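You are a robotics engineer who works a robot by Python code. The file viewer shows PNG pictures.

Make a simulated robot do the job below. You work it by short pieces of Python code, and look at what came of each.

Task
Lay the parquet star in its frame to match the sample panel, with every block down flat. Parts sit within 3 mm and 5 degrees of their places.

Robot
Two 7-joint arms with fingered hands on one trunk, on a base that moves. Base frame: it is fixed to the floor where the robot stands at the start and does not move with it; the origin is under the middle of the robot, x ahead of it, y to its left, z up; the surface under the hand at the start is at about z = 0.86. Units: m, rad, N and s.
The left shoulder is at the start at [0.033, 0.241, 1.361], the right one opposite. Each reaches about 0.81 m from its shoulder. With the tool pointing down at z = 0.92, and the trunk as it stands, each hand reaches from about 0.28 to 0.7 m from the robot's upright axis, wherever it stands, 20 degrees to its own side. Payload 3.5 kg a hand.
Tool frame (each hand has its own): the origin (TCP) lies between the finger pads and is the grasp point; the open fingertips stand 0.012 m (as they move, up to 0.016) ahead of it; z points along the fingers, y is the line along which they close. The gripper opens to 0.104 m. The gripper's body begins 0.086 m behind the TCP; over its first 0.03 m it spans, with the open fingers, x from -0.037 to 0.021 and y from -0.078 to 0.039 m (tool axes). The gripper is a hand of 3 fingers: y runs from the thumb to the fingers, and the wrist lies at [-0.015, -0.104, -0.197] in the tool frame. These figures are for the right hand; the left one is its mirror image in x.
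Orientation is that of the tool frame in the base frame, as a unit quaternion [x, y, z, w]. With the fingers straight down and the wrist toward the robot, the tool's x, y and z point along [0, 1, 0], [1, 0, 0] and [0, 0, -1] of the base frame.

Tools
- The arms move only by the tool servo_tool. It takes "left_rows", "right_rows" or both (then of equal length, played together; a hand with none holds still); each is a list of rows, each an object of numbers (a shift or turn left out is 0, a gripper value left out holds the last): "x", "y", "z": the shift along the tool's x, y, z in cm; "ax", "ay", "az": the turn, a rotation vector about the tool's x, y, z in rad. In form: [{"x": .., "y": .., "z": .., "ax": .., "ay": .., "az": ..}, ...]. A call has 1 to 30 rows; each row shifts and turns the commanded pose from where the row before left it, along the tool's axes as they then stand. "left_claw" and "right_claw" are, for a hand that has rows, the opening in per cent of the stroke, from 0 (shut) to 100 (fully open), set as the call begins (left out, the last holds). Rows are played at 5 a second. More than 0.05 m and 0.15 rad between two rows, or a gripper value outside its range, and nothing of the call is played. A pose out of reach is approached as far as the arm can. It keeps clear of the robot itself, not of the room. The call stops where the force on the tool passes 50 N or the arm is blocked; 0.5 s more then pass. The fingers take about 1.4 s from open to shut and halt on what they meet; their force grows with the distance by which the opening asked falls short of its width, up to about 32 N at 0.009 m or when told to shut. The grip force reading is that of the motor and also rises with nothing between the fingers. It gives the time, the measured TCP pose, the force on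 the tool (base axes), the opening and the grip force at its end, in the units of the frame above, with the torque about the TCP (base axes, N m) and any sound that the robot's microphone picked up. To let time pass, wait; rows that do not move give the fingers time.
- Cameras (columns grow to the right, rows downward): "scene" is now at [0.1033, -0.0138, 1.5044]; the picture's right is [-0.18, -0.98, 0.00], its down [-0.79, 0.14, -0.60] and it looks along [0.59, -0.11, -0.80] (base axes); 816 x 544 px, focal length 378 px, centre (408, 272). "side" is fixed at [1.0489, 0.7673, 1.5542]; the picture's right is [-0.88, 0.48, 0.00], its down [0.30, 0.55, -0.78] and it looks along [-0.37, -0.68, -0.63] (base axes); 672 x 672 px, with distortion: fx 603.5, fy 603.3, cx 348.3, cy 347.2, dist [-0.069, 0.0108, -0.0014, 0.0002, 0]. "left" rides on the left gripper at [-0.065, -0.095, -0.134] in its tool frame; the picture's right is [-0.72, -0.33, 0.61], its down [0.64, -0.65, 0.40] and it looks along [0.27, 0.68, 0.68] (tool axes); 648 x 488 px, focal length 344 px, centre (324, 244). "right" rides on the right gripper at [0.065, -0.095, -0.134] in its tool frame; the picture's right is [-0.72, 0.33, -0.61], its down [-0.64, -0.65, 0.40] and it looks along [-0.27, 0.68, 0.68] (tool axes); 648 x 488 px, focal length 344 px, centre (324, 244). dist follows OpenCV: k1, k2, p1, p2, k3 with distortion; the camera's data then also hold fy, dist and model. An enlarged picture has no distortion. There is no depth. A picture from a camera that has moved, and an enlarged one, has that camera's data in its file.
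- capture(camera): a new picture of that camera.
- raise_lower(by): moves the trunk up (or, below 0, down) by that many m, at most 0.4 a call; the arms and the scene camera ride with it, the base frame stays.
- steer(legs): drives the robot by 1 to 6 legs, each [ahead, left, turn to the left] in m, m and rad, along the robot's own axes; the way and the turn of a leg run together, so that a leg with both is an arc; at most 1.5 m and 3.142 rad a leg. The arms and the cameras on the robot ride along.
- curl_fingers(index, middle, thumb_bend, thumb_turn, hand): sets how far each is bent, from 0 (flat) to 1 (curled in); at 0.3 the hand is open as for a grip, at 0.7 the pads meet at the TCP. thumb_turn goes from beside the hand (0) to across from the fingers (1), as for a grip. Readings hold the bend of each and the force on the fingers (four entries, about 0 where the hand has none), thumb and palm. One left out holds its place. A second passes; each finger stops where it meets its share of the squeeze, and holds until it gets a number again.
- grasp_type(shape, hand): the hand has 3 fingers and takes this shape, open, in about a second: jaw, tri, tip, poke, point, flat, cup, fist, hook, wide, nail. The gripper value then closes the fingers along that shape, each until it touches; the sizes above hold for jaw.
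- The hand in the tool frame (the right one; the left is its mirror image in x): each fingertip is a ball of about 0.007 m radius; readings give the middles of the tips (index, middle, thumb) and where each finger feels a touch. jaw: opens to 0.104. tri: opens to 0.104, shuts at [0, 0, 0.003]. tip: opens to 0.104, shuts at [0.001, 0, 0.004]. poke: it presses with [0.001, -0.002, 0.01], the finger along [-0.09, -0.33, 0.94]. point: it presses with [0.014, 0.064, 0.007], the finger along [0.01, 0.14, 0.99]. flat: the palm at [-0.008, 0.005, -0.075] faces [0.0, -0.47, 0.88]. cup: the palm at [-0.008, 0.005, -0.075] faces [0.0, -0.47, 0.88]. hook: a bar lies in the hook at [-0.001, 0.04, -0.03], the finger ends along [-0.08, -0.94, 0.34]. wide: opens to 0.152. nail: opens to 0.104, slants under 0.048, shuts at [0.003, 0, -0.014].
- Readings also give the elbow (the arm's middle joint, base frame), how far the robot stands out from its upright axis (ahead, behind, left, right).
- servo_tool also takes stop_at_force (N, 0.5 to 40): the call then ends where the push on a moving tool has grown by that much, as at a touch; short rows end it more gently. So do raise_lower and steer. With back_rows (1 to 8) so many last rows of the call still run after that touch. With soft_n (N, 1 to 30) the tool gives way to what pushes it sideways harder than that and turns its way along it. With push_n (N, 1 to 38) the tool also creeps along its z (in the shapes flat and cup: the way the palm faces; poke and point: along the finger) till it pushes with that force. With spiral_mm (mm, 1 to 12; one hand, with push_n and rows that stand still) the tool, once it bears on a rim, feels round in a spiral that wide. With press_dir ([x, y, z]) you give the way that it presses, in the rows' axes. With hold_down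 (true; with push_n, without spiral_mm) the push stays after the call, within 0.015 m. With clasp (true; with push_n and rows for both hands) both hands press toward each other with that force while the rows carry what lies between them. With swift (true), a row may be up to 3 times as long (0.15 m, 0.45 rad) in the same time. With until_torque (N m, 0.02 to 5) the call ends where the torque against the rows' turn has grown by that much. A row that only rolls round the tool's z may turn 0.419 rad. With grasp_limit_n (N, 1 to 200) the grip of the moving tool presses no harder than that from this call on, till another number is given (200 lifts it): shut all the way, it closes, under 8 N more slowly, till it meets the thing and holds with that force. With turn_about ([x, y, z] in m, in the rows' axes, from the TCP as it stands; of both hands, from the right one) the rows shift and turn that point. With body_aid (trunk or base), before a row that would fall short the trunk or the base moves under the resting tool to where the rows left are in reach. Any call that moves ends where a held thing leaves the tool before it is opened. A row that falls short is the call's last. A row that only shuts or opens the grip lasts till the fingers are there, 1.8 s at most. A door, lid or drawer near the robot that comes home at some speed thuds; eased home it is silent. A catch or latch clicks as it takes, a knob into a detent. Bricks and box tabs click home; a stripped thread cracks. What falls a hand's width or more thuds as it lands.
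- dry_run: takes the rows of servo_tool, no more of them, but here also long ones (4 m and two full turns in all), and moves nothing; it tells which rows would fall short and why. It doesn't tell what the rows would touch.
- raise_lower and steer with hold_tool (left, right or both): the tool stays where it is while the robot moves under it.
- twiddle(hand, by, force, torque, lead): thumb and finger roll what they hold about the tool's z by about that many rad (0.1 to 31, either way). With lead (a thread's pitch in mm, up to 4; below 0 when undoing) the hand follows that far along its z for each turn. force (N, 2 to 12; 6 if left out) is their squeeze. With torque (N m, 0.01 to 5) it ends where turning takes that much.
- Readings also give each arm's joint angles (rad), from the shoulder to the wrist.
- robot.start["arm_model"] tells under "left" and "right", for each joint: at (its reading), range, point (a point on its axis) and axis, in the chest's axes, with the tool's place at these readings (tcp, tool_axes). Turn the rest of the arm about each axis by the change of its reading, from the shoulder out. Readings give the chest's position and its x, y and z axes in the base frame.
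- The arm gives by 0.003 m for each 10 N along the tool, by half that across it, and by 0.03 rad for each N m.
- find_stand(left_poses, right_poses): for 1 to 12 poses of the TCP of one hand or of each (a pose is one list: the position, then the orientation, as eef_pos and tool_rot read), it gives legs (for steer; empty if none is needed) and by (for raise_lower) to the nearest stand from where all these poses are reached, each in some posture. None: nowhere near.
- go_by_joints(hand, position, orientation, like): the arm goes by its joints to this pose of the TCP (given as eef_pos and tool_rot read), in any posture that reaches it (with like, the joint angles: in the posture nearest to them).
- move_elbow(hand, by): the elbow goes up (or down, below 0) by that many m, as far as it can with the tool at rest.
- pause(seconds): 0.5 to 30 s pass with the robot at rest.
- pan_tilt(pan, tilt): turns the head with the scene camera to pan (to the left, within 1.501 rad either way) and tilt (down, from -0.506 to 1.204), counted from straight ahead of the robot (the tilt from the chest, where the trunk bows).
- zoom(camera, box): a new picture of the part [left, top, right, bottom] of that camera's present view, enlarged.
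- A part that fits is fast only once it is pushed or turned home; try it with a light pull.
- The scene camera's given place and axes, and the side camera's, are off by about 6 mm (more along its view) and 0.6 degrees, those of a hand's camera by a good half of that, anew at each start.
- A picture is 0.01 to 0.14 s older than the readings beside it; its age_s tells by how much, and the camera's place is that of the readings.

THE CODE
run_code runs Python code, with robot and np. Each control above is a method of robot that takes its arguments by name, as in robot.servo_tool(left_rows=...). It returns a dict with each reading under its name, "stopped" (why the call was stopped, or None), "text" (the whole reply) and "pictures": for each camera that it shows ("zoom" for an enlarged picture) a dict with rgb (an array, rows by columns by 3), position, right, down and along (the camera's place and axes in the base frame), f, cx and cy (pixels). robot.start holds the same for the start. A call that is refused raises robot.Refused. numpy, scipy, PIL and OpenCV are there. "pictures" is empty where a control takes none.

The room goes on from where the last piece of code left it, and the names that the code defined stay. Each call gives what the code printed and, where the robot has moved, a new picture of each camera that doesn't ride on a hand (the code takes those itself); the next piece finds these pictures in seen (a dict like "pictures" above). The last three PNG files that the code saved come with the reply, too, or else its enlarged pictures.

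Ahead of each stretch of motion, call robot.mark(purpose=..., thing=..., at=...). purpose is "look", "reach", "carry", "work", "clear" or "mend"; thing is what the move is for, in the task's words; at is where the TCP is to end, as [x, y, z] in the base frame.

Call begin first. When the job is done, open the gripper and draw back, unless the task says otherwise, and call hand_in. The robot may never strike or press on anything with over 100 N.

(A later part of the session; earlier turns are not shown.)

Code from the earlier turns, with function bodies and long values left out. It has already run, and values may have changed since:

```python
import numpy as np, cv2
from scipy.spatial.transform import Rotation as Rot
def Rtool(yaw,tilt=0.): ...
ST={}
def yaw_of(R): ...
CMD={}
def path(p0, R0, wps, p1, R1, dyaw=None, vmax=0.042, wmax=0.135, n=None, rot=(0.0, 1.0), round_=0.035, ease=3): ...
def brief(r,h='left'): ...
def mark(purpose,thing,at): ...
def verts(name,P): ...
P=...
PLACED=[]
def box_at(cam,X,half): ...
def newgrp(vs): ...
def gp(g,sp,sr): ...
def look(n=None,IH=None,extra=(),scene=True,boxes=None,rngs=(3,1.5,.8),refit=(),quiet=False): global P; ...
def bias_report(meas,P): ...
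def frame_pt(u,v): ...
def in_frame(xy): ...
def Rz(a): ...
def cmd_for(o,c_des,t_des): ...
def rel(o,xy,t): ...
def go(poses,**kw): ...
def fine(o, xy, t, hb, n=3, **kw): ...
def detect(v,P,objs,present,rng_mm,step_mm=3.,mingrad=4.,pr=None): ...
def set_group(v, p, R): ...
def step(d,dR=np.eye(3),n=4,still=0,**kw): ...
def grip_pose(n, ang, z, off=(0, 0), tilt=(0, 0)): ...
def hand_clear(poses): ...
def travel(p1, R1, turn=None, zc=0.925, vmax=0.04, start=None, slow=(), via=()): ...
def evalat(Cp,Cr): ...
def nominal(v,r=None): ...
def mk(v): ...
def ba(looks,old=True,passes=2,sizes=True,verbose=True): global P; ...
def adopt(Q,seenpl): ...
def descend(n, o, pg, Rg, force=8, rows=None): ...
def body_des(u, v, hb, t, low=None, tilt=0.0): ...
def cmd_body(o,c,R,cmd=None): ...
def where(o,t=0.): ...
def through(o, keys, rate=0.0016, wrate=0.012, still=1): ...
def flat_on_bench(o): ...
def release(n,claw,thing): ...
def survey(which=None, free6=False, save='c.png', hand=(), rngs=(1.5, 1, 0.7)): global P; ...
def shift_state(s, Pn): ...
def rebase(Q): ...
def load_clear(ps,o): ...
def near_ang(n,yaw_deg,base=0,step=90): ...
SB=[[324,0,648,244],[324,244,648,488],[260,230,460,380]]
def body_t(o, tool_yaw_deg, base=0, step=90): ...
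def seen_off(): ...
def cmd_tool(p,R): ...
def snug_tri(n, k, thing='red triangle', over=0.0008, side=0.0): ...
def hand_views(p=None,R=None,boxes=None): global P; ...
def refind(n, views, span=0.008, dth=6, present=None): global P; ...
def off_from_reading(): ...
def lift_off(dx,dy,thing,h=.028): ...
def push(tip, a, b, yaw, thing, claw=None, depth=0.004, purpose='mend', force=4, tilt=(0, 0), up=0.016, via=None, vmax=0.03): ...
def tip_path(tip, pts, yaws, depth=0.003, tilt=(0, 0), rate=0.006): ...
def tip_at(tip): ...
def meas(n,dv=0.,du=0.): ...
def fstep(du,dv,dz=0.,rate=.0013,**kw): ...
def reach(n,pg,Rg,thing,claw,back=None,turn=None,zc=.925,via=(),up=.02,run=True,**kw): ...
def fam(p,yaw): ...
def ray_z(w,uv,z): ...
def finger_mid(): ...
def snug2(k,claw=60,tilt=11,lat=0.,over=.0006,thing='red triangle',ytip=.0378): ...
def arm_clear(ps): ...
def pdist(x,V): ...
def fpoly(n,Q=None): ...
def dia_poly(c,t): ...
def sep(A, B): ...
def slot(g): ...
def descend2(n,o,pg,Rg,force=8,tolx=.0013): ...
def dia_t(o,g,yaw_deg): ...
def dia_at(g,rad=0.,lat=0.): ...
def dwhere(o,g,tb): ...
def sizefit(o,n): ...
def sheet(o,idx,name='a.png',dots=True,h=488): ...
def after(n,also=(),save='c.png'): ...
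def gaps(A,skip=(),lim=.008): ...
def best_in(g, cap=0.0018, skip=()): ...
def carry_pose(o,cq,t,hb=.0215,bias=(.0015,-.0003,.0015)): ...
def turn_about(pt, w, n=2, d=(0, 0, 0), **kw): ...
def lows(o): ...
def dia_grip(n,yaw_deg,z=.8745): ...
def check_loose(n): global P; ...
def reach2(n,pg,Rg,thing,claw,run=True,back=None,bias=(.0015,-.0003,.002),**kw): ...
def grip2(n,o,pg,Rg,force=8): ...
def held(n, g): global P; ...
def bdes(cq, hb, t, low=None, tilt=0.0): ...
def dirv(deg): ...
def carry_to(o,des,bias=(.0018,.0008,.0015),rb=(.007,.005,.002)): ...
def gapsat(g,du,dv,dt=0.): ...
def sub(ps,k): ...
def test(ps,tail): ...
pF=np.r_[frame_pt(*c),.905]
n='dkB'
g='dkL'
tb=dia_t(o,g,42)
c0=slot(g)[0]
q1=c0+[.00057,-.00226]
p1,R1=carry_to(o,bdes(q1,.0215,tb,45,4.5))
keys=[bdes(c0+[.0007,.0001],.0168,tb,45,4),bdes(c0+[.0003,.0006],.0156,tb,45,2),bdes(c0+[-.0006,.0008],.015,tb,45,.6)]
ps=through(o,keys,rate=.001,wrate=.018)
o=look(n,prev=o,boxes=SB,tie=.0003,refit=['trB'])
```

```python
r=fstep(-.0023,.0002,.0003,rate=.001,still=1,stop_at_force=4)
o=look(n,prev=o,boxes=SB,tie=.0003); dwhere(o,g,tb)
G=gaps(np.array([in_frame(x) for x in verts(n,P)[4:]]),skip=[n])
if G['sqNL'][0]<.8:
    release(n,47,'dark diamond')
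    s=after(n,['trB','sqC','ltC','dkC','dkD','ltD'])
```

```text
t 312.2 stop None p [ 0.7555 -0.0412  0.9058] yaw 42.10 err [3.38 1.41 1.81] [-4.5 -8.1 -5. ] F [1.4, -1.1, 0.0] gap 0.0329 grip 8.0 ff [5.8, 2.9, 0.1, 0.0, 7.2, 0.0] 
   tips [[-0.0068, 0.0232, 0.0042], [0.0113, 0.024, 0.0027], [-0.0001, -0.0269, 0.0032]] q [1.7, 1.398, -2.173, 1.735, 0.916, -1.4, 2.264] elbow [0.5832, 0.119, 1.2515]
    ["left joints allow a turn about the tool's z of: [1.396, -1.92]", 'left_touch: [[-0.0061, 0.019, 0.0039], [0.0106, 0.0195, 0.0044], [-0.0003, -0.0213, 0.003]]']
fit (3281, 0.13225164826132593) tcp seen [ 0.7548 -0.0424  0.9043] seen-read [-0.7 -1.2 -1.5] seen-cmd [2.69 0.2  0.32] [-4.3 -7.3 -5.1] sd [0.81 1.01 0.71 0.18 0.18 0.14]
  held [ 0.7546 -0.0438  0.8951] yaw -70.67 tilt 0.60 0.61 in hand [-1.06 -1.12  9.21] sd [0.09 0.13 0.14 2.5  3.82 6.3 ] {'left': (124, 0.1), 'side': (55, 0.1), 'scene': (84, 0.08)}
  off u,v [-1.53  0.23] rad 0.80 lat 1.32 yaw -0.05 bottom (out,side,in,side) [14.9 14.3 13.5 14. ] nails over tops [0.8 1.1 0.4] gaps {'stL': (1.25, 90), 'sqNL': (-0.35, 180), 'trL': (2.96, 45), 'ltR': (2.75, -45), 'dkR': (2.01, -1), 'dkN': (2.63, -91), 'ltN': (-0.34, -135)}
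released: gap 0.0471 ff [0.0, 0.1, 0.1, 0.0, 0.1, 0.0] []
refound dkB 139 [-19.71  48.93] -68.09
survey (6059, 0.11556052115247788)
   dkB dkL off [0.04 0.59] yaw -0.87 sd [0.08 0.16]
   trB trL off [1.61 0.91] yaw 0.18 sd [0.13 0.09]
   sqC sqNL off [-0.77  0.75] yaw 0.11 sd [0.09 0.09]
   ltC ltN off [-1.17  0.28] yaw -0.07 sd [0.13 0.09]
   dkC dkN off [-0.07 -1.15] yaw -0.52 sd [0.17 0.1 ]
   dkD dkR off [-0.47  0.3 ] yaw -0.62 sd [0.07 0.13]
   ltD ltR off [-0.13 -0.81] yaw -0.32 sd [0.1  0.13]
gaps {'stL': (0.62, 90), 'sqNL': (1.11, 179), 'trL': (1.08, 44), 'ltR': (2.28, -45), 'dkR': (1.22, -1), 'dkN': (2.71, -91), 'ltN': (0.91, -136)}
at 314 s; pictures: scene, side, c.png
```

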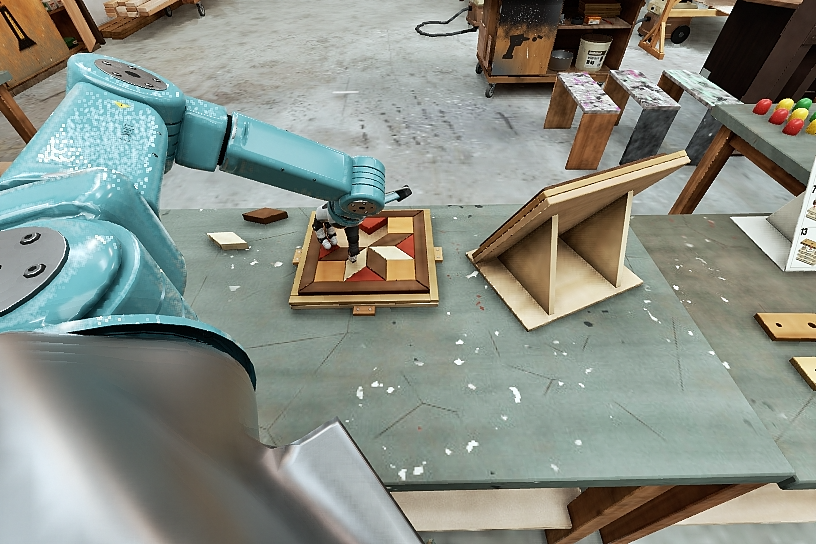

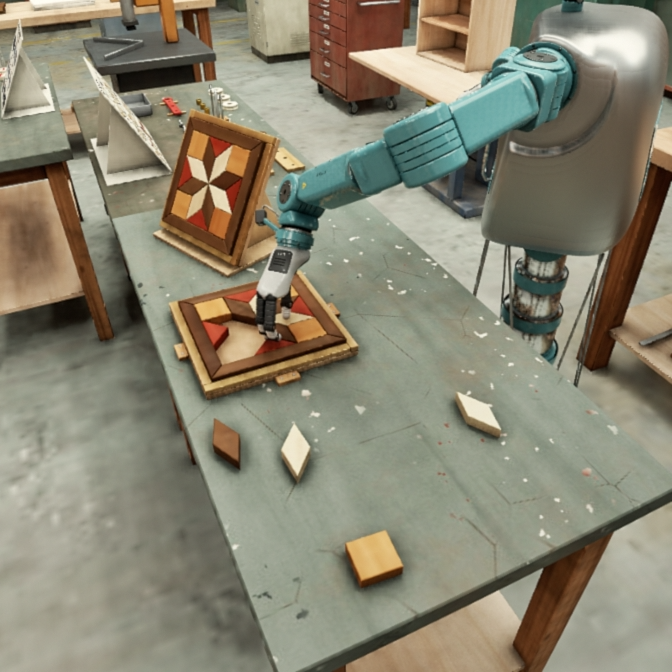

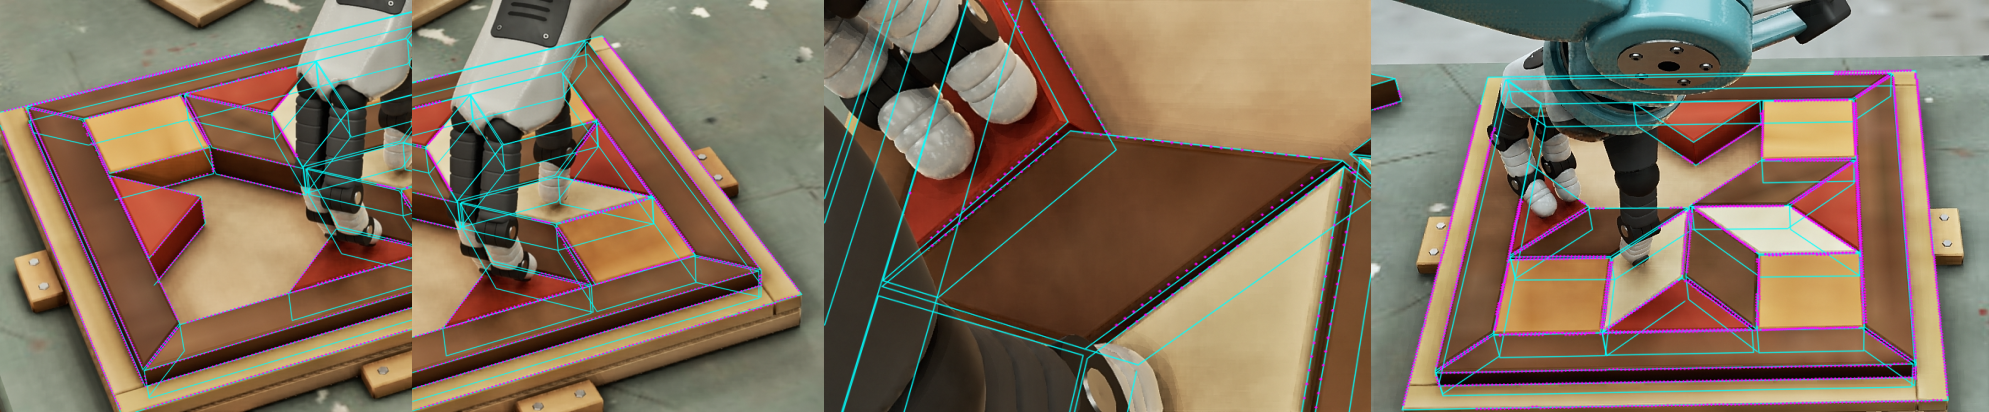

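```python
t=np.array(r['left_fingertips']) if False else np.array(ST['r']['left_fingertips']); print([np.round(tip_at(x)*1000,1) for x in t])
R0=CMD['left'][1]; mark('mend','red triangle',CMD['left'][0]+[-.003,0,-.001])
r=turn_about([0,.031,.013],R0[:,0]*np.radians(3.5),n=3,d=(-.0015,.0015,.0005),quiet=True)
r=fstep(0,0,-.0028,rate=.0008,still=1,stop_at_force=3)
print([np.round(tip_at(x)*1000,1) for x in np.array(r['left_fingertips'])])
```

```text
[array([ 5.1, 68.1, 13.6]), array([-7.3, 80.8, 13.9]), array([-45.2,  26.5,  14.7])]
t 315.7 stop None p [ 0.7538 -0.04    0.9058] yaw 42.32 err [2.52 0.56 1.85] [ -8.4 -11.5  -1.5] F [1.1, 0.8, 1.3] gap 0.0471 grip 0.0 ff [1.6, 0.1, 0.0, 0.0, 0.0, 0.0] 
   tips [[-0.0058, 0.0315, 0.0037], [0.0119, 0.0318, 0.0036], [0.0006, -0.0334, 0.0028]] q [1.709, 1.435, -2.154, 1.726, 0.958, -1.361, 2.206] elbow [0.58, 0.1321, 1.253]
    ["left joints allow a turn about the tool's z of: [1.222, -1.92]", 'left_touch: [[-0.0099, 0.0323, 0.013], -, -]']
[array([ 3.8, 69.9, 10.3]), array([-8.6, 82.6, 10.5]), array([-46.2,  28.3,  15.1])]
at 316 s; pictures: scene, side
```

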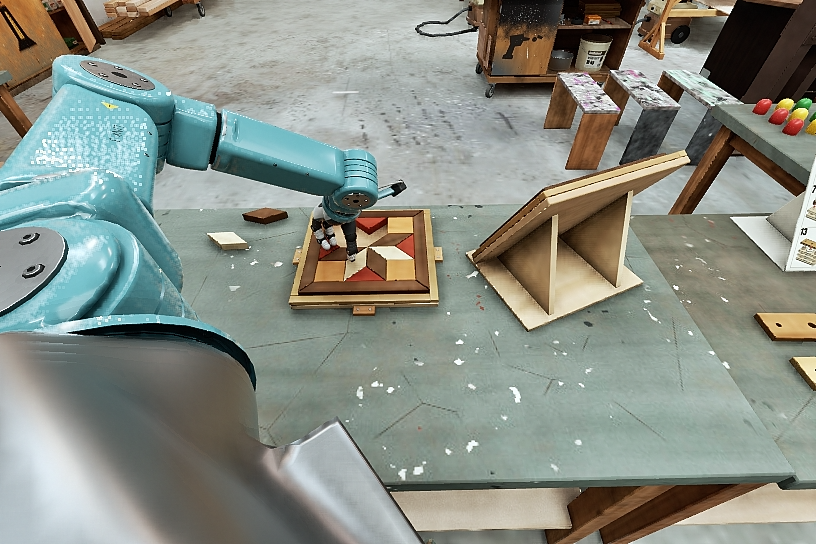

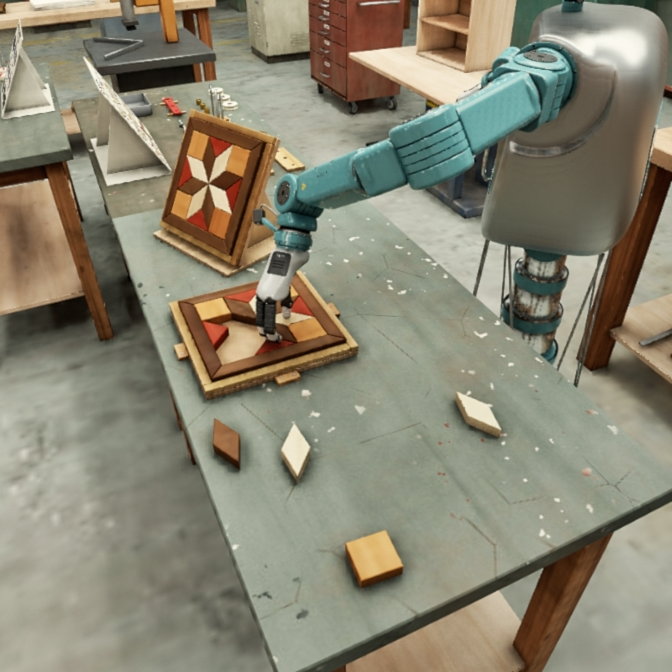

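```python
r=fstep(-.0034,.0002,-.0003,rate=.0009,still=1,stop_at_force=5)
P['trB.x'],P['trB.y']=frame_pt(0,.0833)
s=after('trB',['dkB','sqC','ltC'])
```

```text
t 317.2 stop None p [ 0.749  -0.0391  0.9055] yaw 42.22 err [1.11 1.07 1.85] [-5.  -8.7 -3.5] F [0.5, 0.8, 2.5] gap 0.0482 grip 0.0 ff [2.3, 0.0, 0.1, 0.0, 0.0, 0.1] 
   tips [[-0.0054, 0.0307, 0.0045], [0.0119, 0.0318, 0.0036], [0.0006, -0.0334, 0.0028]] q [1.705, 1.44, -2.154, 1.742, 0.953, -1.368, 2.215] elbow [0.5774, 0.131, 1.2537]
    ["left joints allow a turn about the tool's z of: [1.222, -1.92]", 'left_touch: [[-0.0104, 0.0322, 0.0124], -, -]']
refound trB 152 [ 1.12 83.21] 180.1
survey (6212, 0.12014163624185165)
   trB trL off [1.21 0.9 ] yaw 0.28 sd [0.12 0.09]
   dkB dkL off [0.13 0.42] yaw -1.03 sd [0.07 0.14]
   sqC sqNL off [-0.77  0.77] yaw 0.10 sd [0.09 0.09]
   ltC ltN off [-1.18  0.34] yaw -0.08 sd [0.13 0.09]
gaps {'stL': (0.07, 90), 'sqNL': (2.86, -180), 'dkL': (0.64, -136)}
at 317 s; pictures: scene, side, c.png
```

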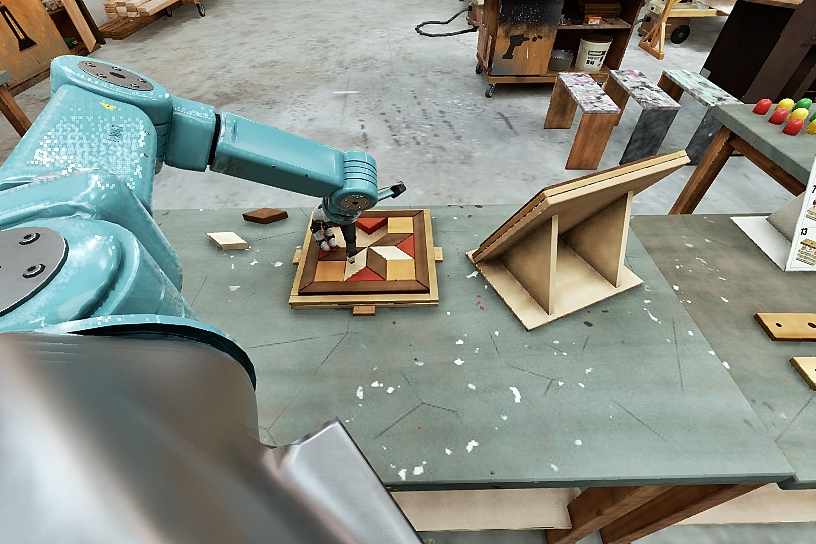

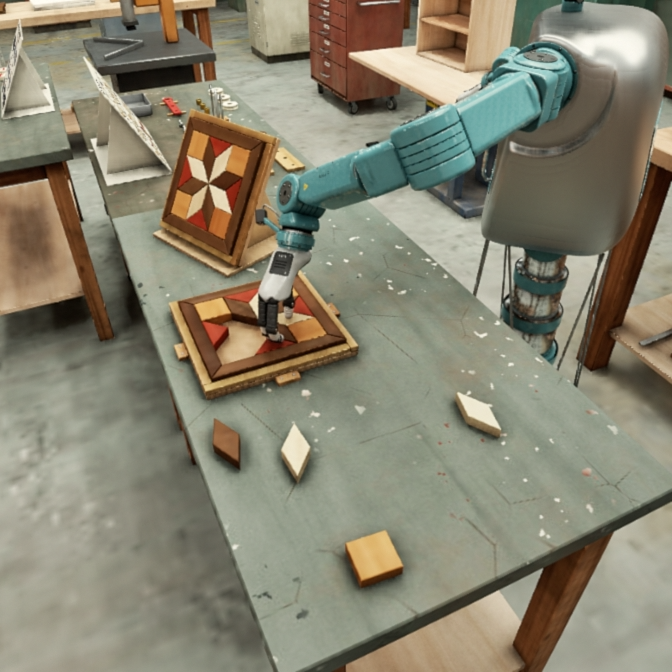

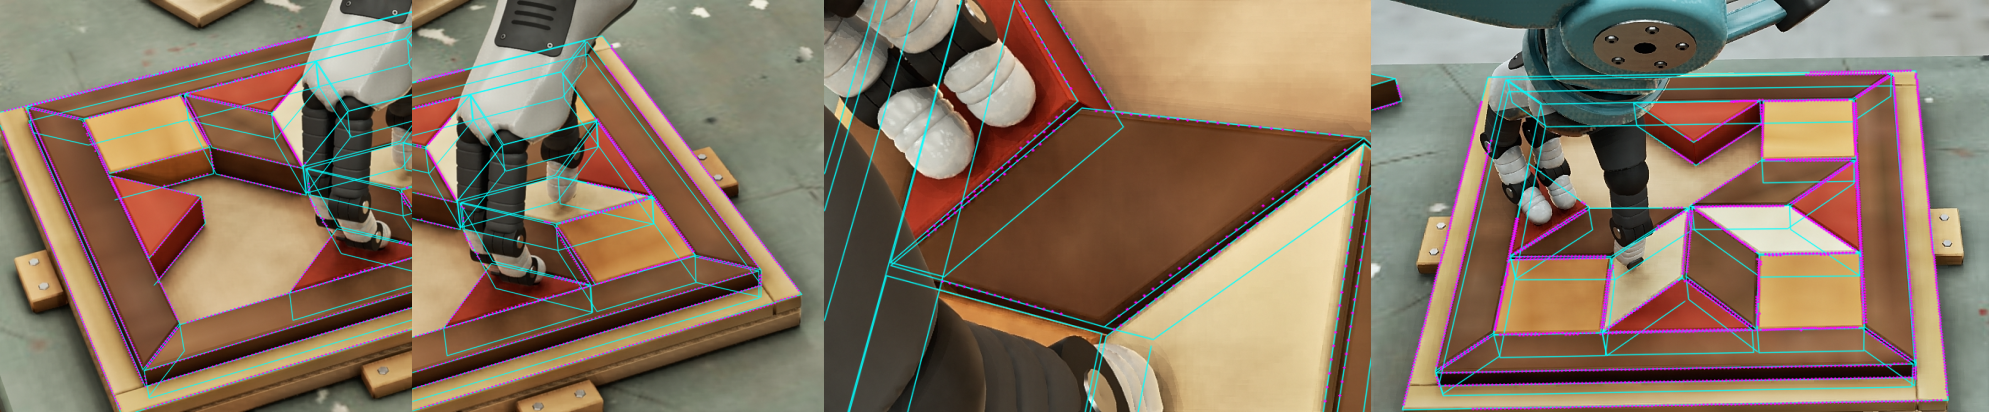

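```python
src='''
def side_push(tip,a,b,yaw_f,tilt,thing,claw=None,purpose='mend',depth=.003,force=3.5,lift=.004):
    # fingertip (tool coordinates) down at frame point a, then along to b; the hand is tipped so that the thumb stays above the blocks
    R=Rtool(P['fr.t']+np.radians(yaw_f))@Rot.from_rotvec([np.radians(tilt),0,0]).as_matrix(); zt=P['z0']+P['hf']+P['h']
    at=lambda q,z: cmd_tool(np.r_[frame_pt(*q),z]-R@np.array(tip),R)
    pa,Ra=at(a,zt+.0145); pb,_=at(a,zt-depth+.001); mark(purpose,thing,at(b,zt-depth)[0]); p0,R0=CMD['left']
    ps=path(p0,R0,[p0+[0,0,lift]],pa,Ra,n=4,ease=2,vmax=.02,wmax=.08,round_=.004,rot=(.1,1))+[(pa+(pb-pa)*s,Ra) for s in(.3,.65,.9,1,1)]
    r=go(ps,claw=claw,quiet=True)
    if r is None or r['stopped'] or max(r['left_finger forces'])>1: brief(r); return None
    t=tip_at(tip); print('finger at',np.round(t*1000,1),'thumb',np.round(tip_at(r['left_fingertips'][2])*1000,1))
    return fstep(*(np.array(b)-t[:2]),np.clip(-depth-t[2],-.002,.001)*.7,rate=.0013,still=1,stop_at_force=force)
'''
open('lib40.py','w').write(src); exec(src)
print(np.round(fpoly('trB')*1000,1),ST['off'][0]*1000)
MT2=np.array([.0115,.0315,.0037])
r=side_push(MT2,(.0295,.069),(.0205,.069),45,14,'red triangle')
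print(np.round(tip_at(MT2)*1000,1))
P['trB.x'],P['trB.y']=frame_pt(-.0008,.0833)
s=after('trB',['dkB','sqC','ltC'])
```

```text
[[-37.8  96.1]
 [  1.3  57.3]
 [ 40.1  96.5]] [1.83855015 0.70105547 1.81384542]
finger at [30.3 69.8 -2.5] thumb [-6.4 17.8 14.3]
t 321.2 stop None p [ 0.7817 -0.0552  0.898 ] yaw 41.81 err [ 1.38 -0.24  1.07] [-5.5 -9.3 -4.7] F [-0.4, -0.7, 0.3] gap 0.0493 grip 0.0 ff [0.0, 0.0, 0.1, 0.0, 0.0, 0.0] 
   tips [[-0.0054, 0.0307, 0.0045], [0.0115, 0.0316, 0.0033], [0.0006, -0.0334, 0.0028]] q [1.667, 1.393, -2.094, 1.485, 1.197, -1.178, 1.962] elbow [0.5872, 0.1164, 1.2503]
    ["left joints allow a turn about the tool's z of: [1.047, -1.047]"]
[19.3 67.2 -3.1]
refound trB 76 [-0.33 82.89] 180.14
survey (6176, 0.1347480618904643)
   trB trL off [-0.23  0.59] yaw 0.22 sd [0.15 0.09]
   dkB dkL off [-0.15 -0.52] yaw -1.00 sd [0.07 0.15]
   sqC sqNL off [-0.76  0.74] yaw 0.12 sd [0.09 0.1 ]
   ltC ltN off [-1.06  0.29] yaw -0.09 sd [0.15 0.09]
gaps {'stL': (0.43, 90), 'sqNL': (1.42, -180), 'dkL': (0.32, -135)}
at 321 s; pictures: scene, side, c.png
```

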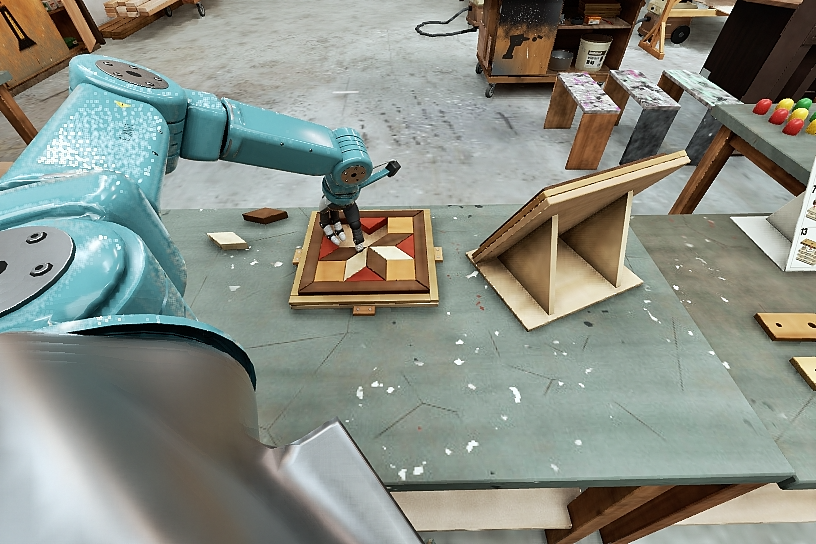

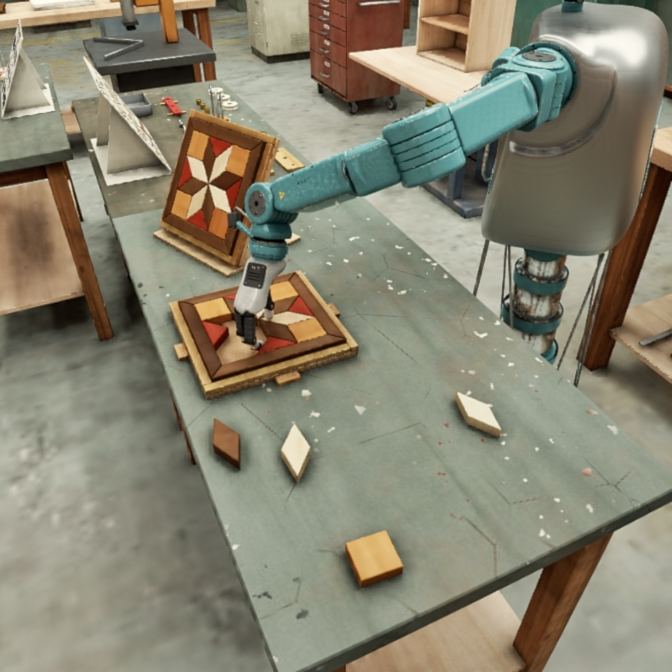

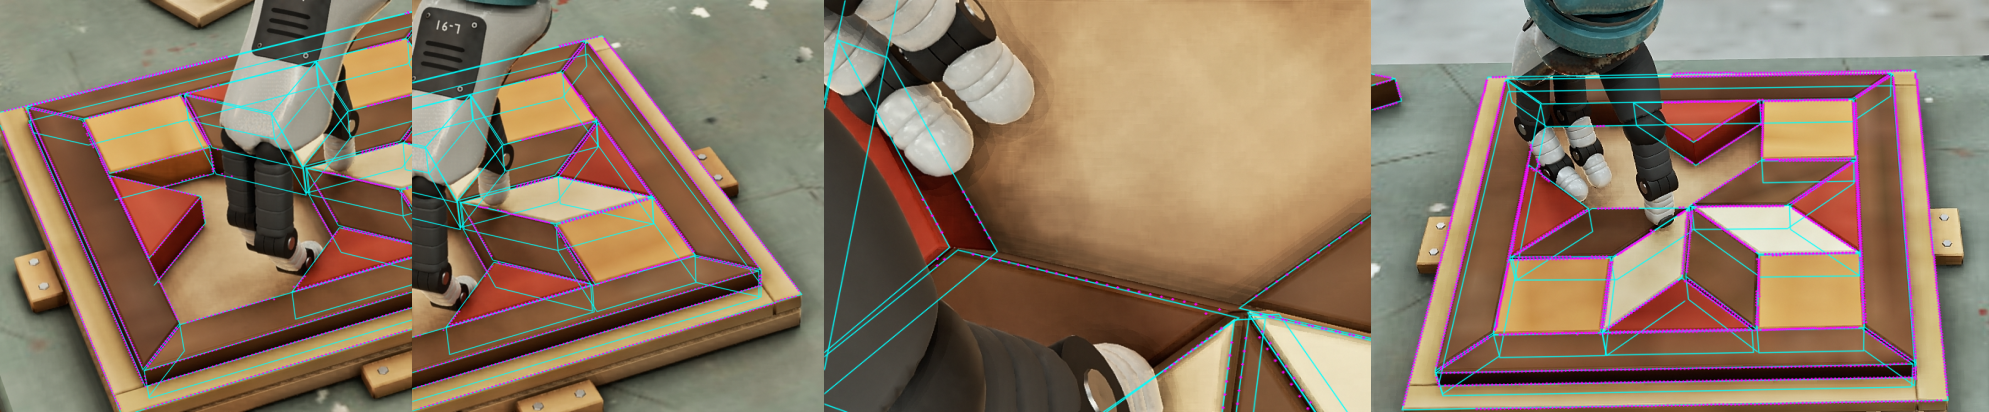

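```python
r=fstep(-.0011,.0003,0,rate=.0007,still=1,stop_at_force=3.5)
print(np.round(tip_at(MT2)*1000,1))
P['trB.x'],P['trB.y']=frame_pt(-.0009,.0833)
s=after('trB',['dkB','sqC','ltC'])
```

```text
t 322.0 stop None p [ 0.7819 -0.0543  0.8977] yaw 41.81 err [2.66 0.3  0.77] [-7.3 -8.5 -4.5] F [0.5, 0.1, 0.3] gap 0.0493 grip 0.1 ff [0.0, 0.3, 0.1, 0.0, 0.0, 0.0] 
   tips [[-0.0054, 0.0307, 0.0045], [0.0115, 0.0316, 0.0033], [0.0006, -0.0334, 0.0028]] q [1.667, 1.396, -2.093, 1.489, 1.196, -1.178, 1.962] elbow [0.5833, 0.1215, 1.25]
    ["left joints allow a turn about the tool's z of: [1.047, -1.047]"]
[19.5 68.  -3.5]
refound trB 77 [-0.71 82.75] 179.63
survey (6179, 0.13094895302224327)
   trB trL off [-0.6   0.56] yaw 0.20 sd [0.15 0.09]
   dkB dkL off [-0.22 -0.64] yaw -0.71 sd [0.07 0.15]
   sqC sqNL off [-0.74  0.75] yaw 0.12 sd [0.09 0.1 ]
   ltC ltN off [-1.01  0.29] yaw -0.07 sd [0.15 0.09]
gaps {'stL': (0.46, 90), 'sqNL': (1.04, -180), 'dkL': (0.43, -135)}
at 322 s; pictures: scene, side, c.png
```

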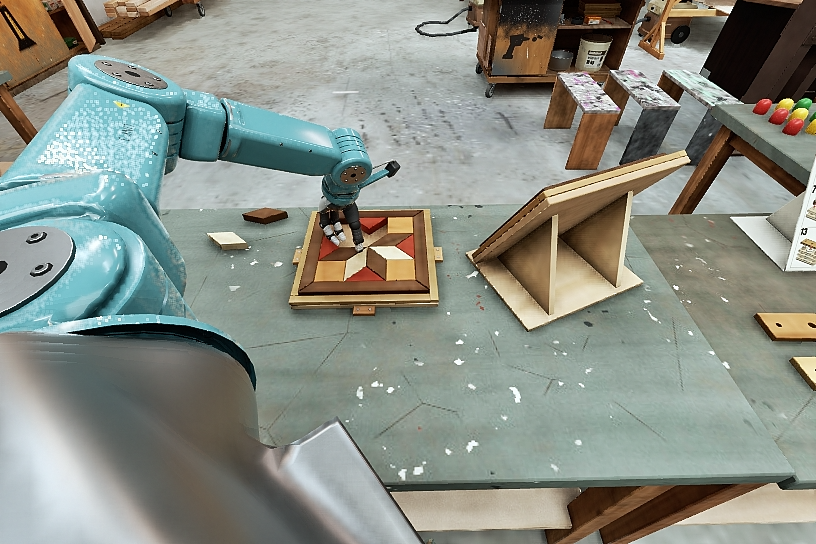

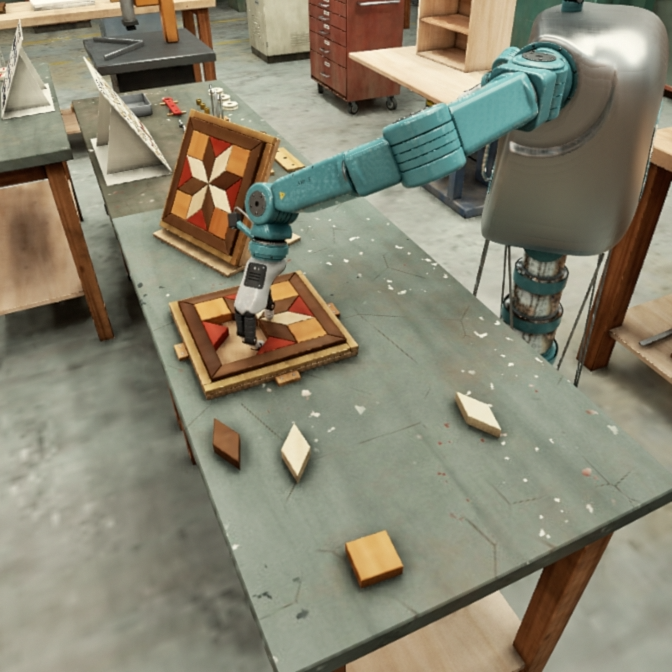

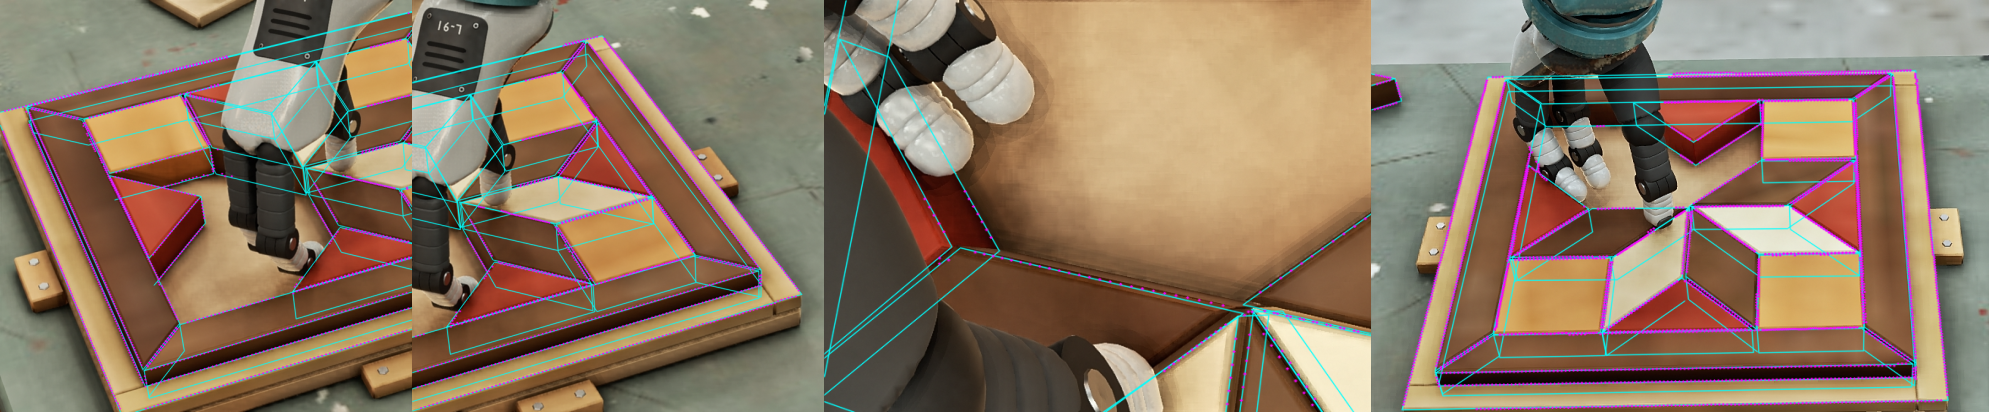

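```python
n='ltB'; pg,Rg=dia_grip(n,-16); print(pg,np.degrees(yaw_of(Rg)))
ps=reach2(n,pg,Rg,'light diamond',57,run=False,r1=.025,bias=(.001,0,-.0005),back=(.004,-.003))
t=test(ps,travel(pF,Rtool(np.radians(42)),start=ps[-1])); print(t)
if t.startswith('every'):
    o=reach2(n,pg,Rg,'light diamond',57,r1=.025,bias=(.001,0,-.0005),back=(.004,-.003))
    if o:
        pg,Rg=dia_grip(n,-16,z=.8749); r=grip2(n,o,pg,Rg)
        if r:
            o=held(n,'ltF')
            s=survey([q for q in PLACED if q[:2]!='st'])
```

```text
[0.55525411 0.27287638 0.87799472] -16.945695882035267
rows 20 panel 0.127 yaws [42, 42, 42, 40, 35, 30, 24, 18, 12, 6, 0, -5, -11, -15, -17, -17, -17, -17, -17, -17]
every row is in reach
left fingertips at the last pose, as now bent (base frame): [[0.585, 0.26, 0.876], [0.591, 0.276, 0.876], [0.526, 0.284, 0.877]] [(130, 3.8), (134, 3.8), (140, 3.4), (136, 3.4), (171, 3.8), (212, 3.1), (252, 2.5), (292, 2.1), (332, 1.9), (373, 1.7), (417, 1.7), (465, 1.8), (513, 2.1), (539, 2.3), (543, 2.2), (544, 2.2), (544, 2.2), (544, 2.2), (544, 2.2), (544, 2.2)]
every row is in reach
rows 20 panel 0.127 yaws [42, 42, 42, 40, 35, 30, 24, 18, 12, 6, 0, -5, -11, -15, -17, -17, -17, -17, -17, -17]
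ltB side check (162, 0.12851848235139865) [-0.05 -0.14 -0.08]
t 328.8 stop None p [0.5559 0.2745 0.8792] yaw -17.41 err [ 1.65  1.62 -3.29] [-10.7  -4.3  -6. ] F [0.7, -0.1, 0.0] gap 0.0584 grip 0.0 ff [0.0, 0.1, 0.0, 0.1, 0.1, 0.0] 
   tips [[-0.0066, 0.0356, 0.0037], [0.0106, 0.0369, 0.0042], [-0.0002, -0.0379, 0.0032]] q [-0.881, 0.044, 1.358, 1.861, 1.297, -1.04, -0.607] elbow [0.1934, 0.2368, 1.0907]
    ["left joints allow a turn about the tool's z of: [2.967, -4.887]"]
fit (2188, 0.13452032574600442) tcp seen [0.5565 0.2734 0.8806] seen-read [ 0.6 -1.1  1.4] seen-cmd [ 2.24  0.52 -1.93] [-11.3  -3.9  -6. ] sd [1.96 1.94 1.92 0.45 0.43 1.11]
last step [-1.3 -1.  -2.2] [ 7.3  0.9 11.3]
at grip pose, off in tool axes [0.2 0.6 0.4] by reading [1.5 0.2 1.8]
t 331.4 stop None p [0.5556 0.2739 0.8765] yaw -16.83 err [ 2.63  2.05 -3.83] [-6.8 -7.  -7.3] F [0.1, -0.7, -0.1] gap 0.0353 grip 7.4 ff [4.0, 2.9, 0.0, 0.1, 6.8, 0.0] 
   tips [[-0.0057, 0.0244, 0.0039], [0.0112, 0.024, 0.0034], [0.0001, -0.026, 0.0029]] q [-0.878, 0.035, 1.351, 1.869, 1.272, -1.03, -0.595] elbow [0.1943, 0.2373, 1.0884]
    ["left joints allow a turn about the tool's z of: [2.967, -4.887]", 'left_touch: [[-0.0053, 0.0188, 0.0043], [0.0113, 0.0192, 0.0034], [-0.0008, -0.02, 0.0022]]']
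held (282, 0.1424090116923254) in hand [ 4.9 -0.1  8.3] [-179.9    0.3  157.8] seen-read [-0.2 -1.4  0.7]
survey (6761, 0.12360072379668294)
   sqC sqNL off [-0.74  0.63] yaw 0.06 sd [0.09 0.1 ]
   trB trL off [-1.78  0.63] yaw 0.12 sd [0.12 0.08]
   trA trF off [0.68 0.55] yaw 0.16 sd [0.09 0.13]
   sqD sqNR off [-0.56 -0.85] yaw 0.11 sd [0.09 0.08]
   sqB sqFR off [ 0.33 -0.63] yaw 0.22 sd [0.1  0.09]
   trC trR off [-0.87 -0.57] yaw 0.05 sd [0.15 0.08]
   trD trN off [-0.49  0.75] yaw 0.13 sd [0.08 0.13]
   ltD ltR off [-0.12 -0.69] yaw -0.27 sd [0.07 0.12]
   dkD dkR off [-0.54  0.4 ] yaw -0.55 sd [0.07 0.14]
   dkC dkN off [-0.42 -1.19] yaw -0.56 sd [0.14 0.09]
   ltC ltN off [-1.02  0.26] yaw -0.10 sd [0.16 0.1 ]
   dkB dkL off [-0.79 -0.48] yaw -0.14 sd [0.07 0.14]
at 331 s; pictures: scene, side, a.png, c.png
```

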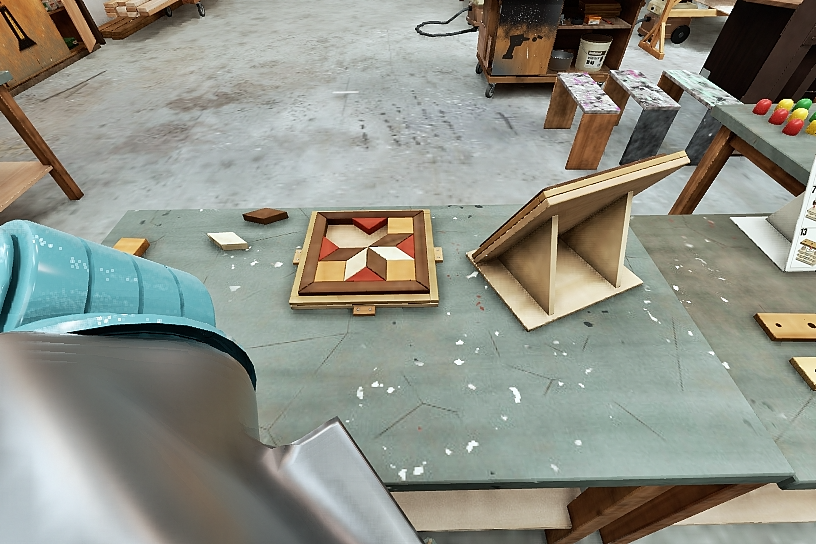

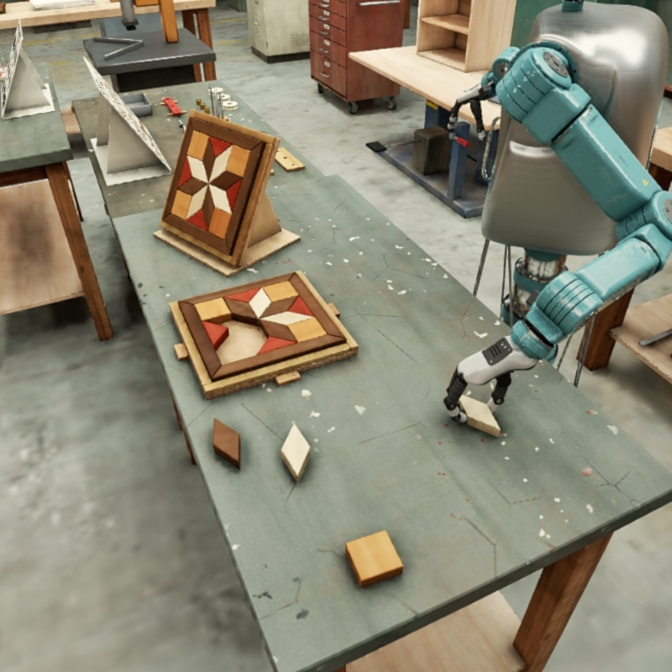

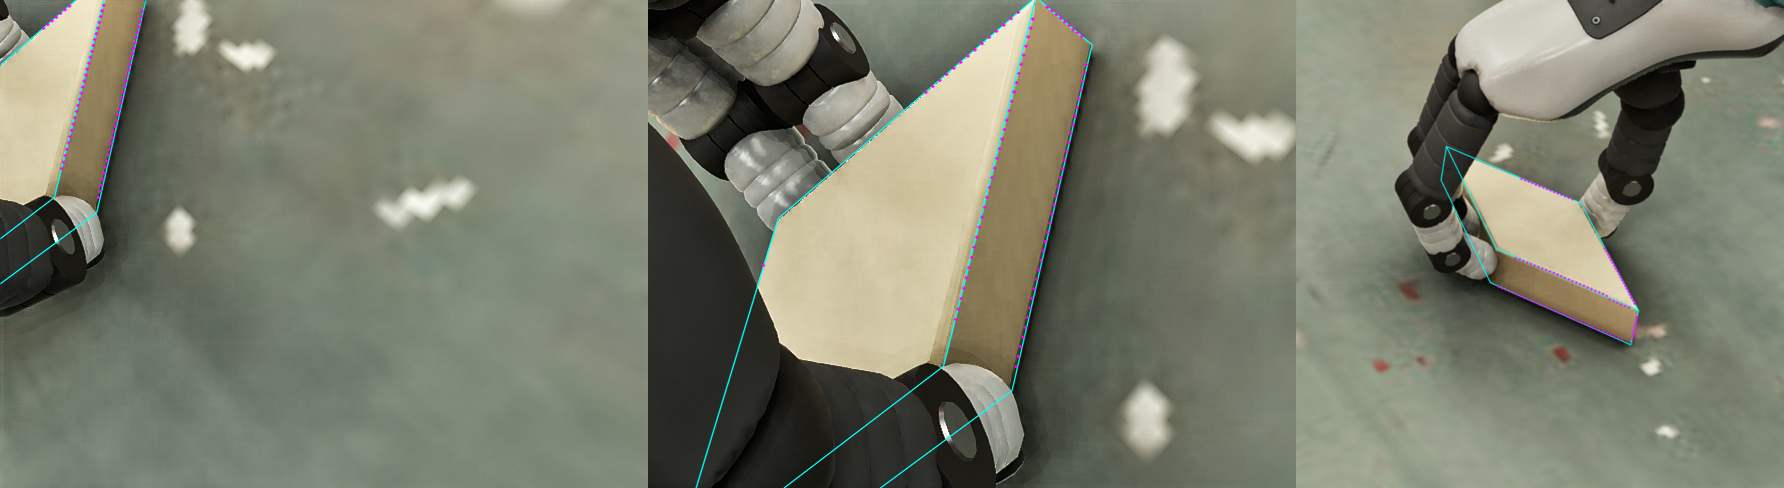

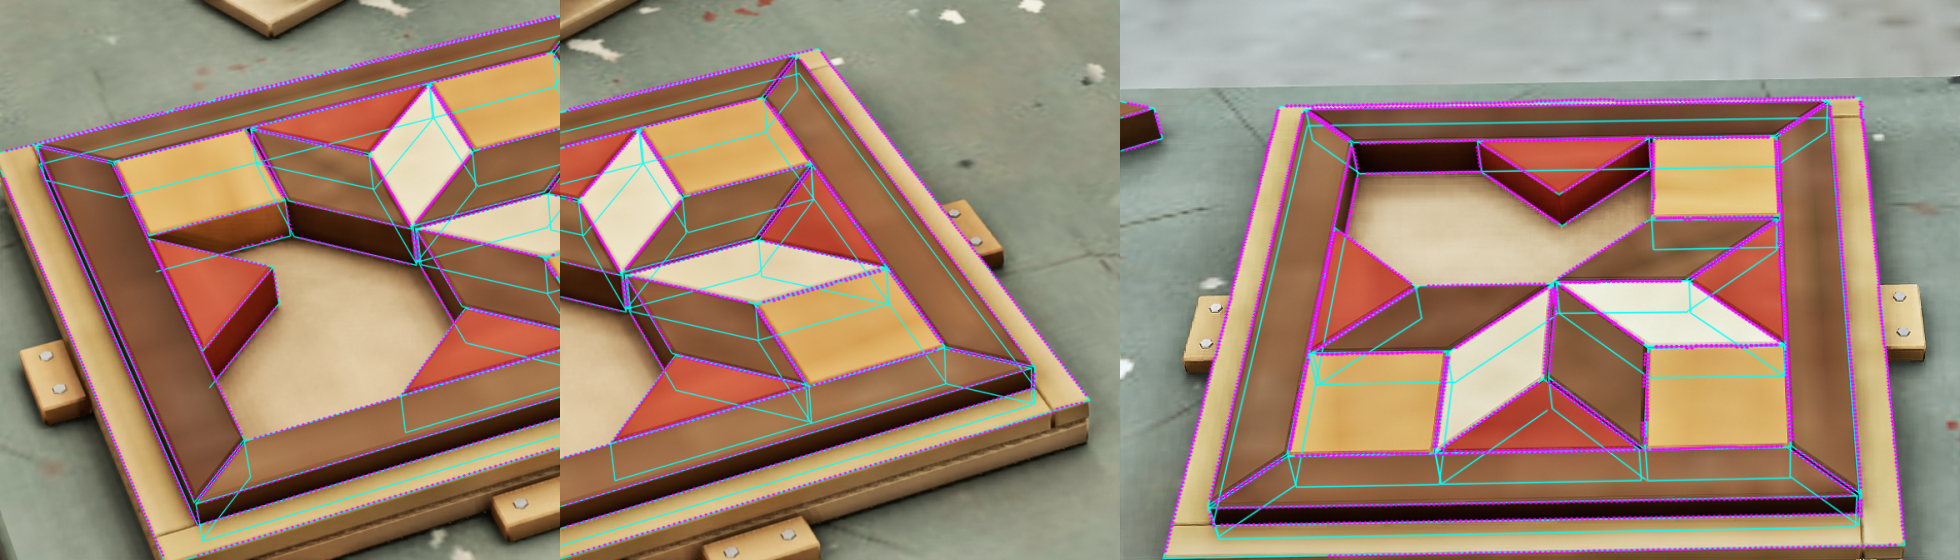

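```python
g='ltF'; tb=dia_t(o,g,42); c0=slot(g)[0]; cq,dt=best_in(g)
for a in((0,0),(.9,-1.),(.5,-.8),(-.5,1)): gapsat(g,*a)
p1,R1=carry_to(o,bdes(cq,.022,tb),bias=(.002,.0005,.001)); print(p1,np.degrees(yaw_of(R1)))
ps=travel(p1,R1,zc=.922); print(hand_clear(ps))
mark('carry','light diamond',p1+[0,0,-.007])
r=go(ps)
o=look(n,IH=o['IH'],boxes=SB,rngs=(3,1.5,.8),tie=.0007); dwhere(o,g,tb)
sheet(o,[2,3,4],'a.png',h=600)
```

```text
best in ltF [-0.17  0.86] yaw -0.32 {'stF': (1.78, 0), 'trF': (0.85, 45), 'sqFR': (1.6, -90), 'ltR': (2.07, -135), 'dkR': (0.89, -135), 'dkN': (2.91, -135), 'ltN': (1.87, -135), 'dkL': (1.68, 180)}
(0, 0) {'stF': (1.5, 0), 'trF': (1.38, 45), 'sqFR': (1.0, -90), 'ltR': (1.32, -135), 'dkR': (0.15, -136), 'dkN': (2.17, -135), 'ltN': (1.12, -135), 'dkL': (1.75, 180)}
(0.9, -1.0) {'stF': (0.6, 0), 'trF': (1.45, 45), 'sqFR': (0.0, -90), 'ltR': (1.64, 180), 'dkR': (0.09, -136), 'dkN': (2.1, -135), 'ltN': (1.67, 90), 'dkL': (2.65, 180)}
(0.5, -0.8) {'stF': (1.0, 0), 'trF': (1.59, 45), 'sqFR': (0.2, -90), 'ltR': (1.24, 180), 'dkR': (-0.05, -136), 'dkN': (1.96, -135), 'ltN': (1.47, 90), 'dkL': (2.25, 180)}
(-0.5, 1) {'stF': (1.99, 0), 'trF': (1.02, 45), 'sqFR': (2.01, -90), 'ltR': (1.68, -135), 'dkR': (0.5, -135), 'dkN': (2.52, -135), 'ltN': (1.47, -135), 'dkL': (1.25, 180)}
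[ 0.82106812 -0.11842781  0.91017333] 42.27774917631771
0.07577467263436394
t 335.2 stop None p [ 0.8219 -0.1189  0.9133] yaw 41.99 err [ 0.83 -0.47  3.13] [-6.4 -8.1 -4.9] F [-0.1, -0.7, -0.7] gap 0.0343 grip 8.0 ff [4.0, 3.1, 0.1, 0.1, 7.1, 0.0] 
   tips [[-0.0057, 0.0244, 0.0039], [0.0112, 0.024, 0.0034], [0.0001, -0.026, 0.0029]] q [0.593, 0.459, 0.262, 1.29, -0.363, -1.698, 1.173] elbow [0.503, -0.0324, 1.0462]
    ["left joints allow a turn about the tool's z of: [2.443, -0.698]", 'left_touch: [[-0.0056, 0.0194, 0.0037], [0.0103, 0.0181, 0.0038], [0.0007, -0.0209, 0.0034]]']
fit (2330, 0.1515871444425433) tcp seen [ 0.8205 -0.1183  0.9125] seen-read [-1.4  0.6 -0.8] seen-cmd [-0.53  0.15  2.36] [ -5.8 -10.3  -2.6] sd [1.33 1.66 1.14 0.29 0.29 0.14]
  held [ 0.8164 -0.1155  0.9048] yaw -25.24 tilt 0.66 0.33 in hand [ 4.79 -1.19  7.73] sd [0.12 0.13 0.11 4.07 5.49 3.92] {'left': (169, 0.08), 'side': (132, 0.18), 'scene': (1, 0.0)}
  off u,v [-3.42 -0.35] rad -3.03 lat -1.63 yaw 0.37 bottom (out,side,in,side) [23.4 24.1 24.4 23.7] nails over tops [9.2 9.2 8.6] gaps {'trF': (3.88, 45), 'sqFR': (0.84, -90), 'ltR': (-1.64, -135), 'dkR': (-2.82, -135), 'dkN': (-0.79, -135), 'ltN': (1.32, 90), 'dkL': (0.96, 90)}
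at 335 s; pictures: scene, side, a.png
```

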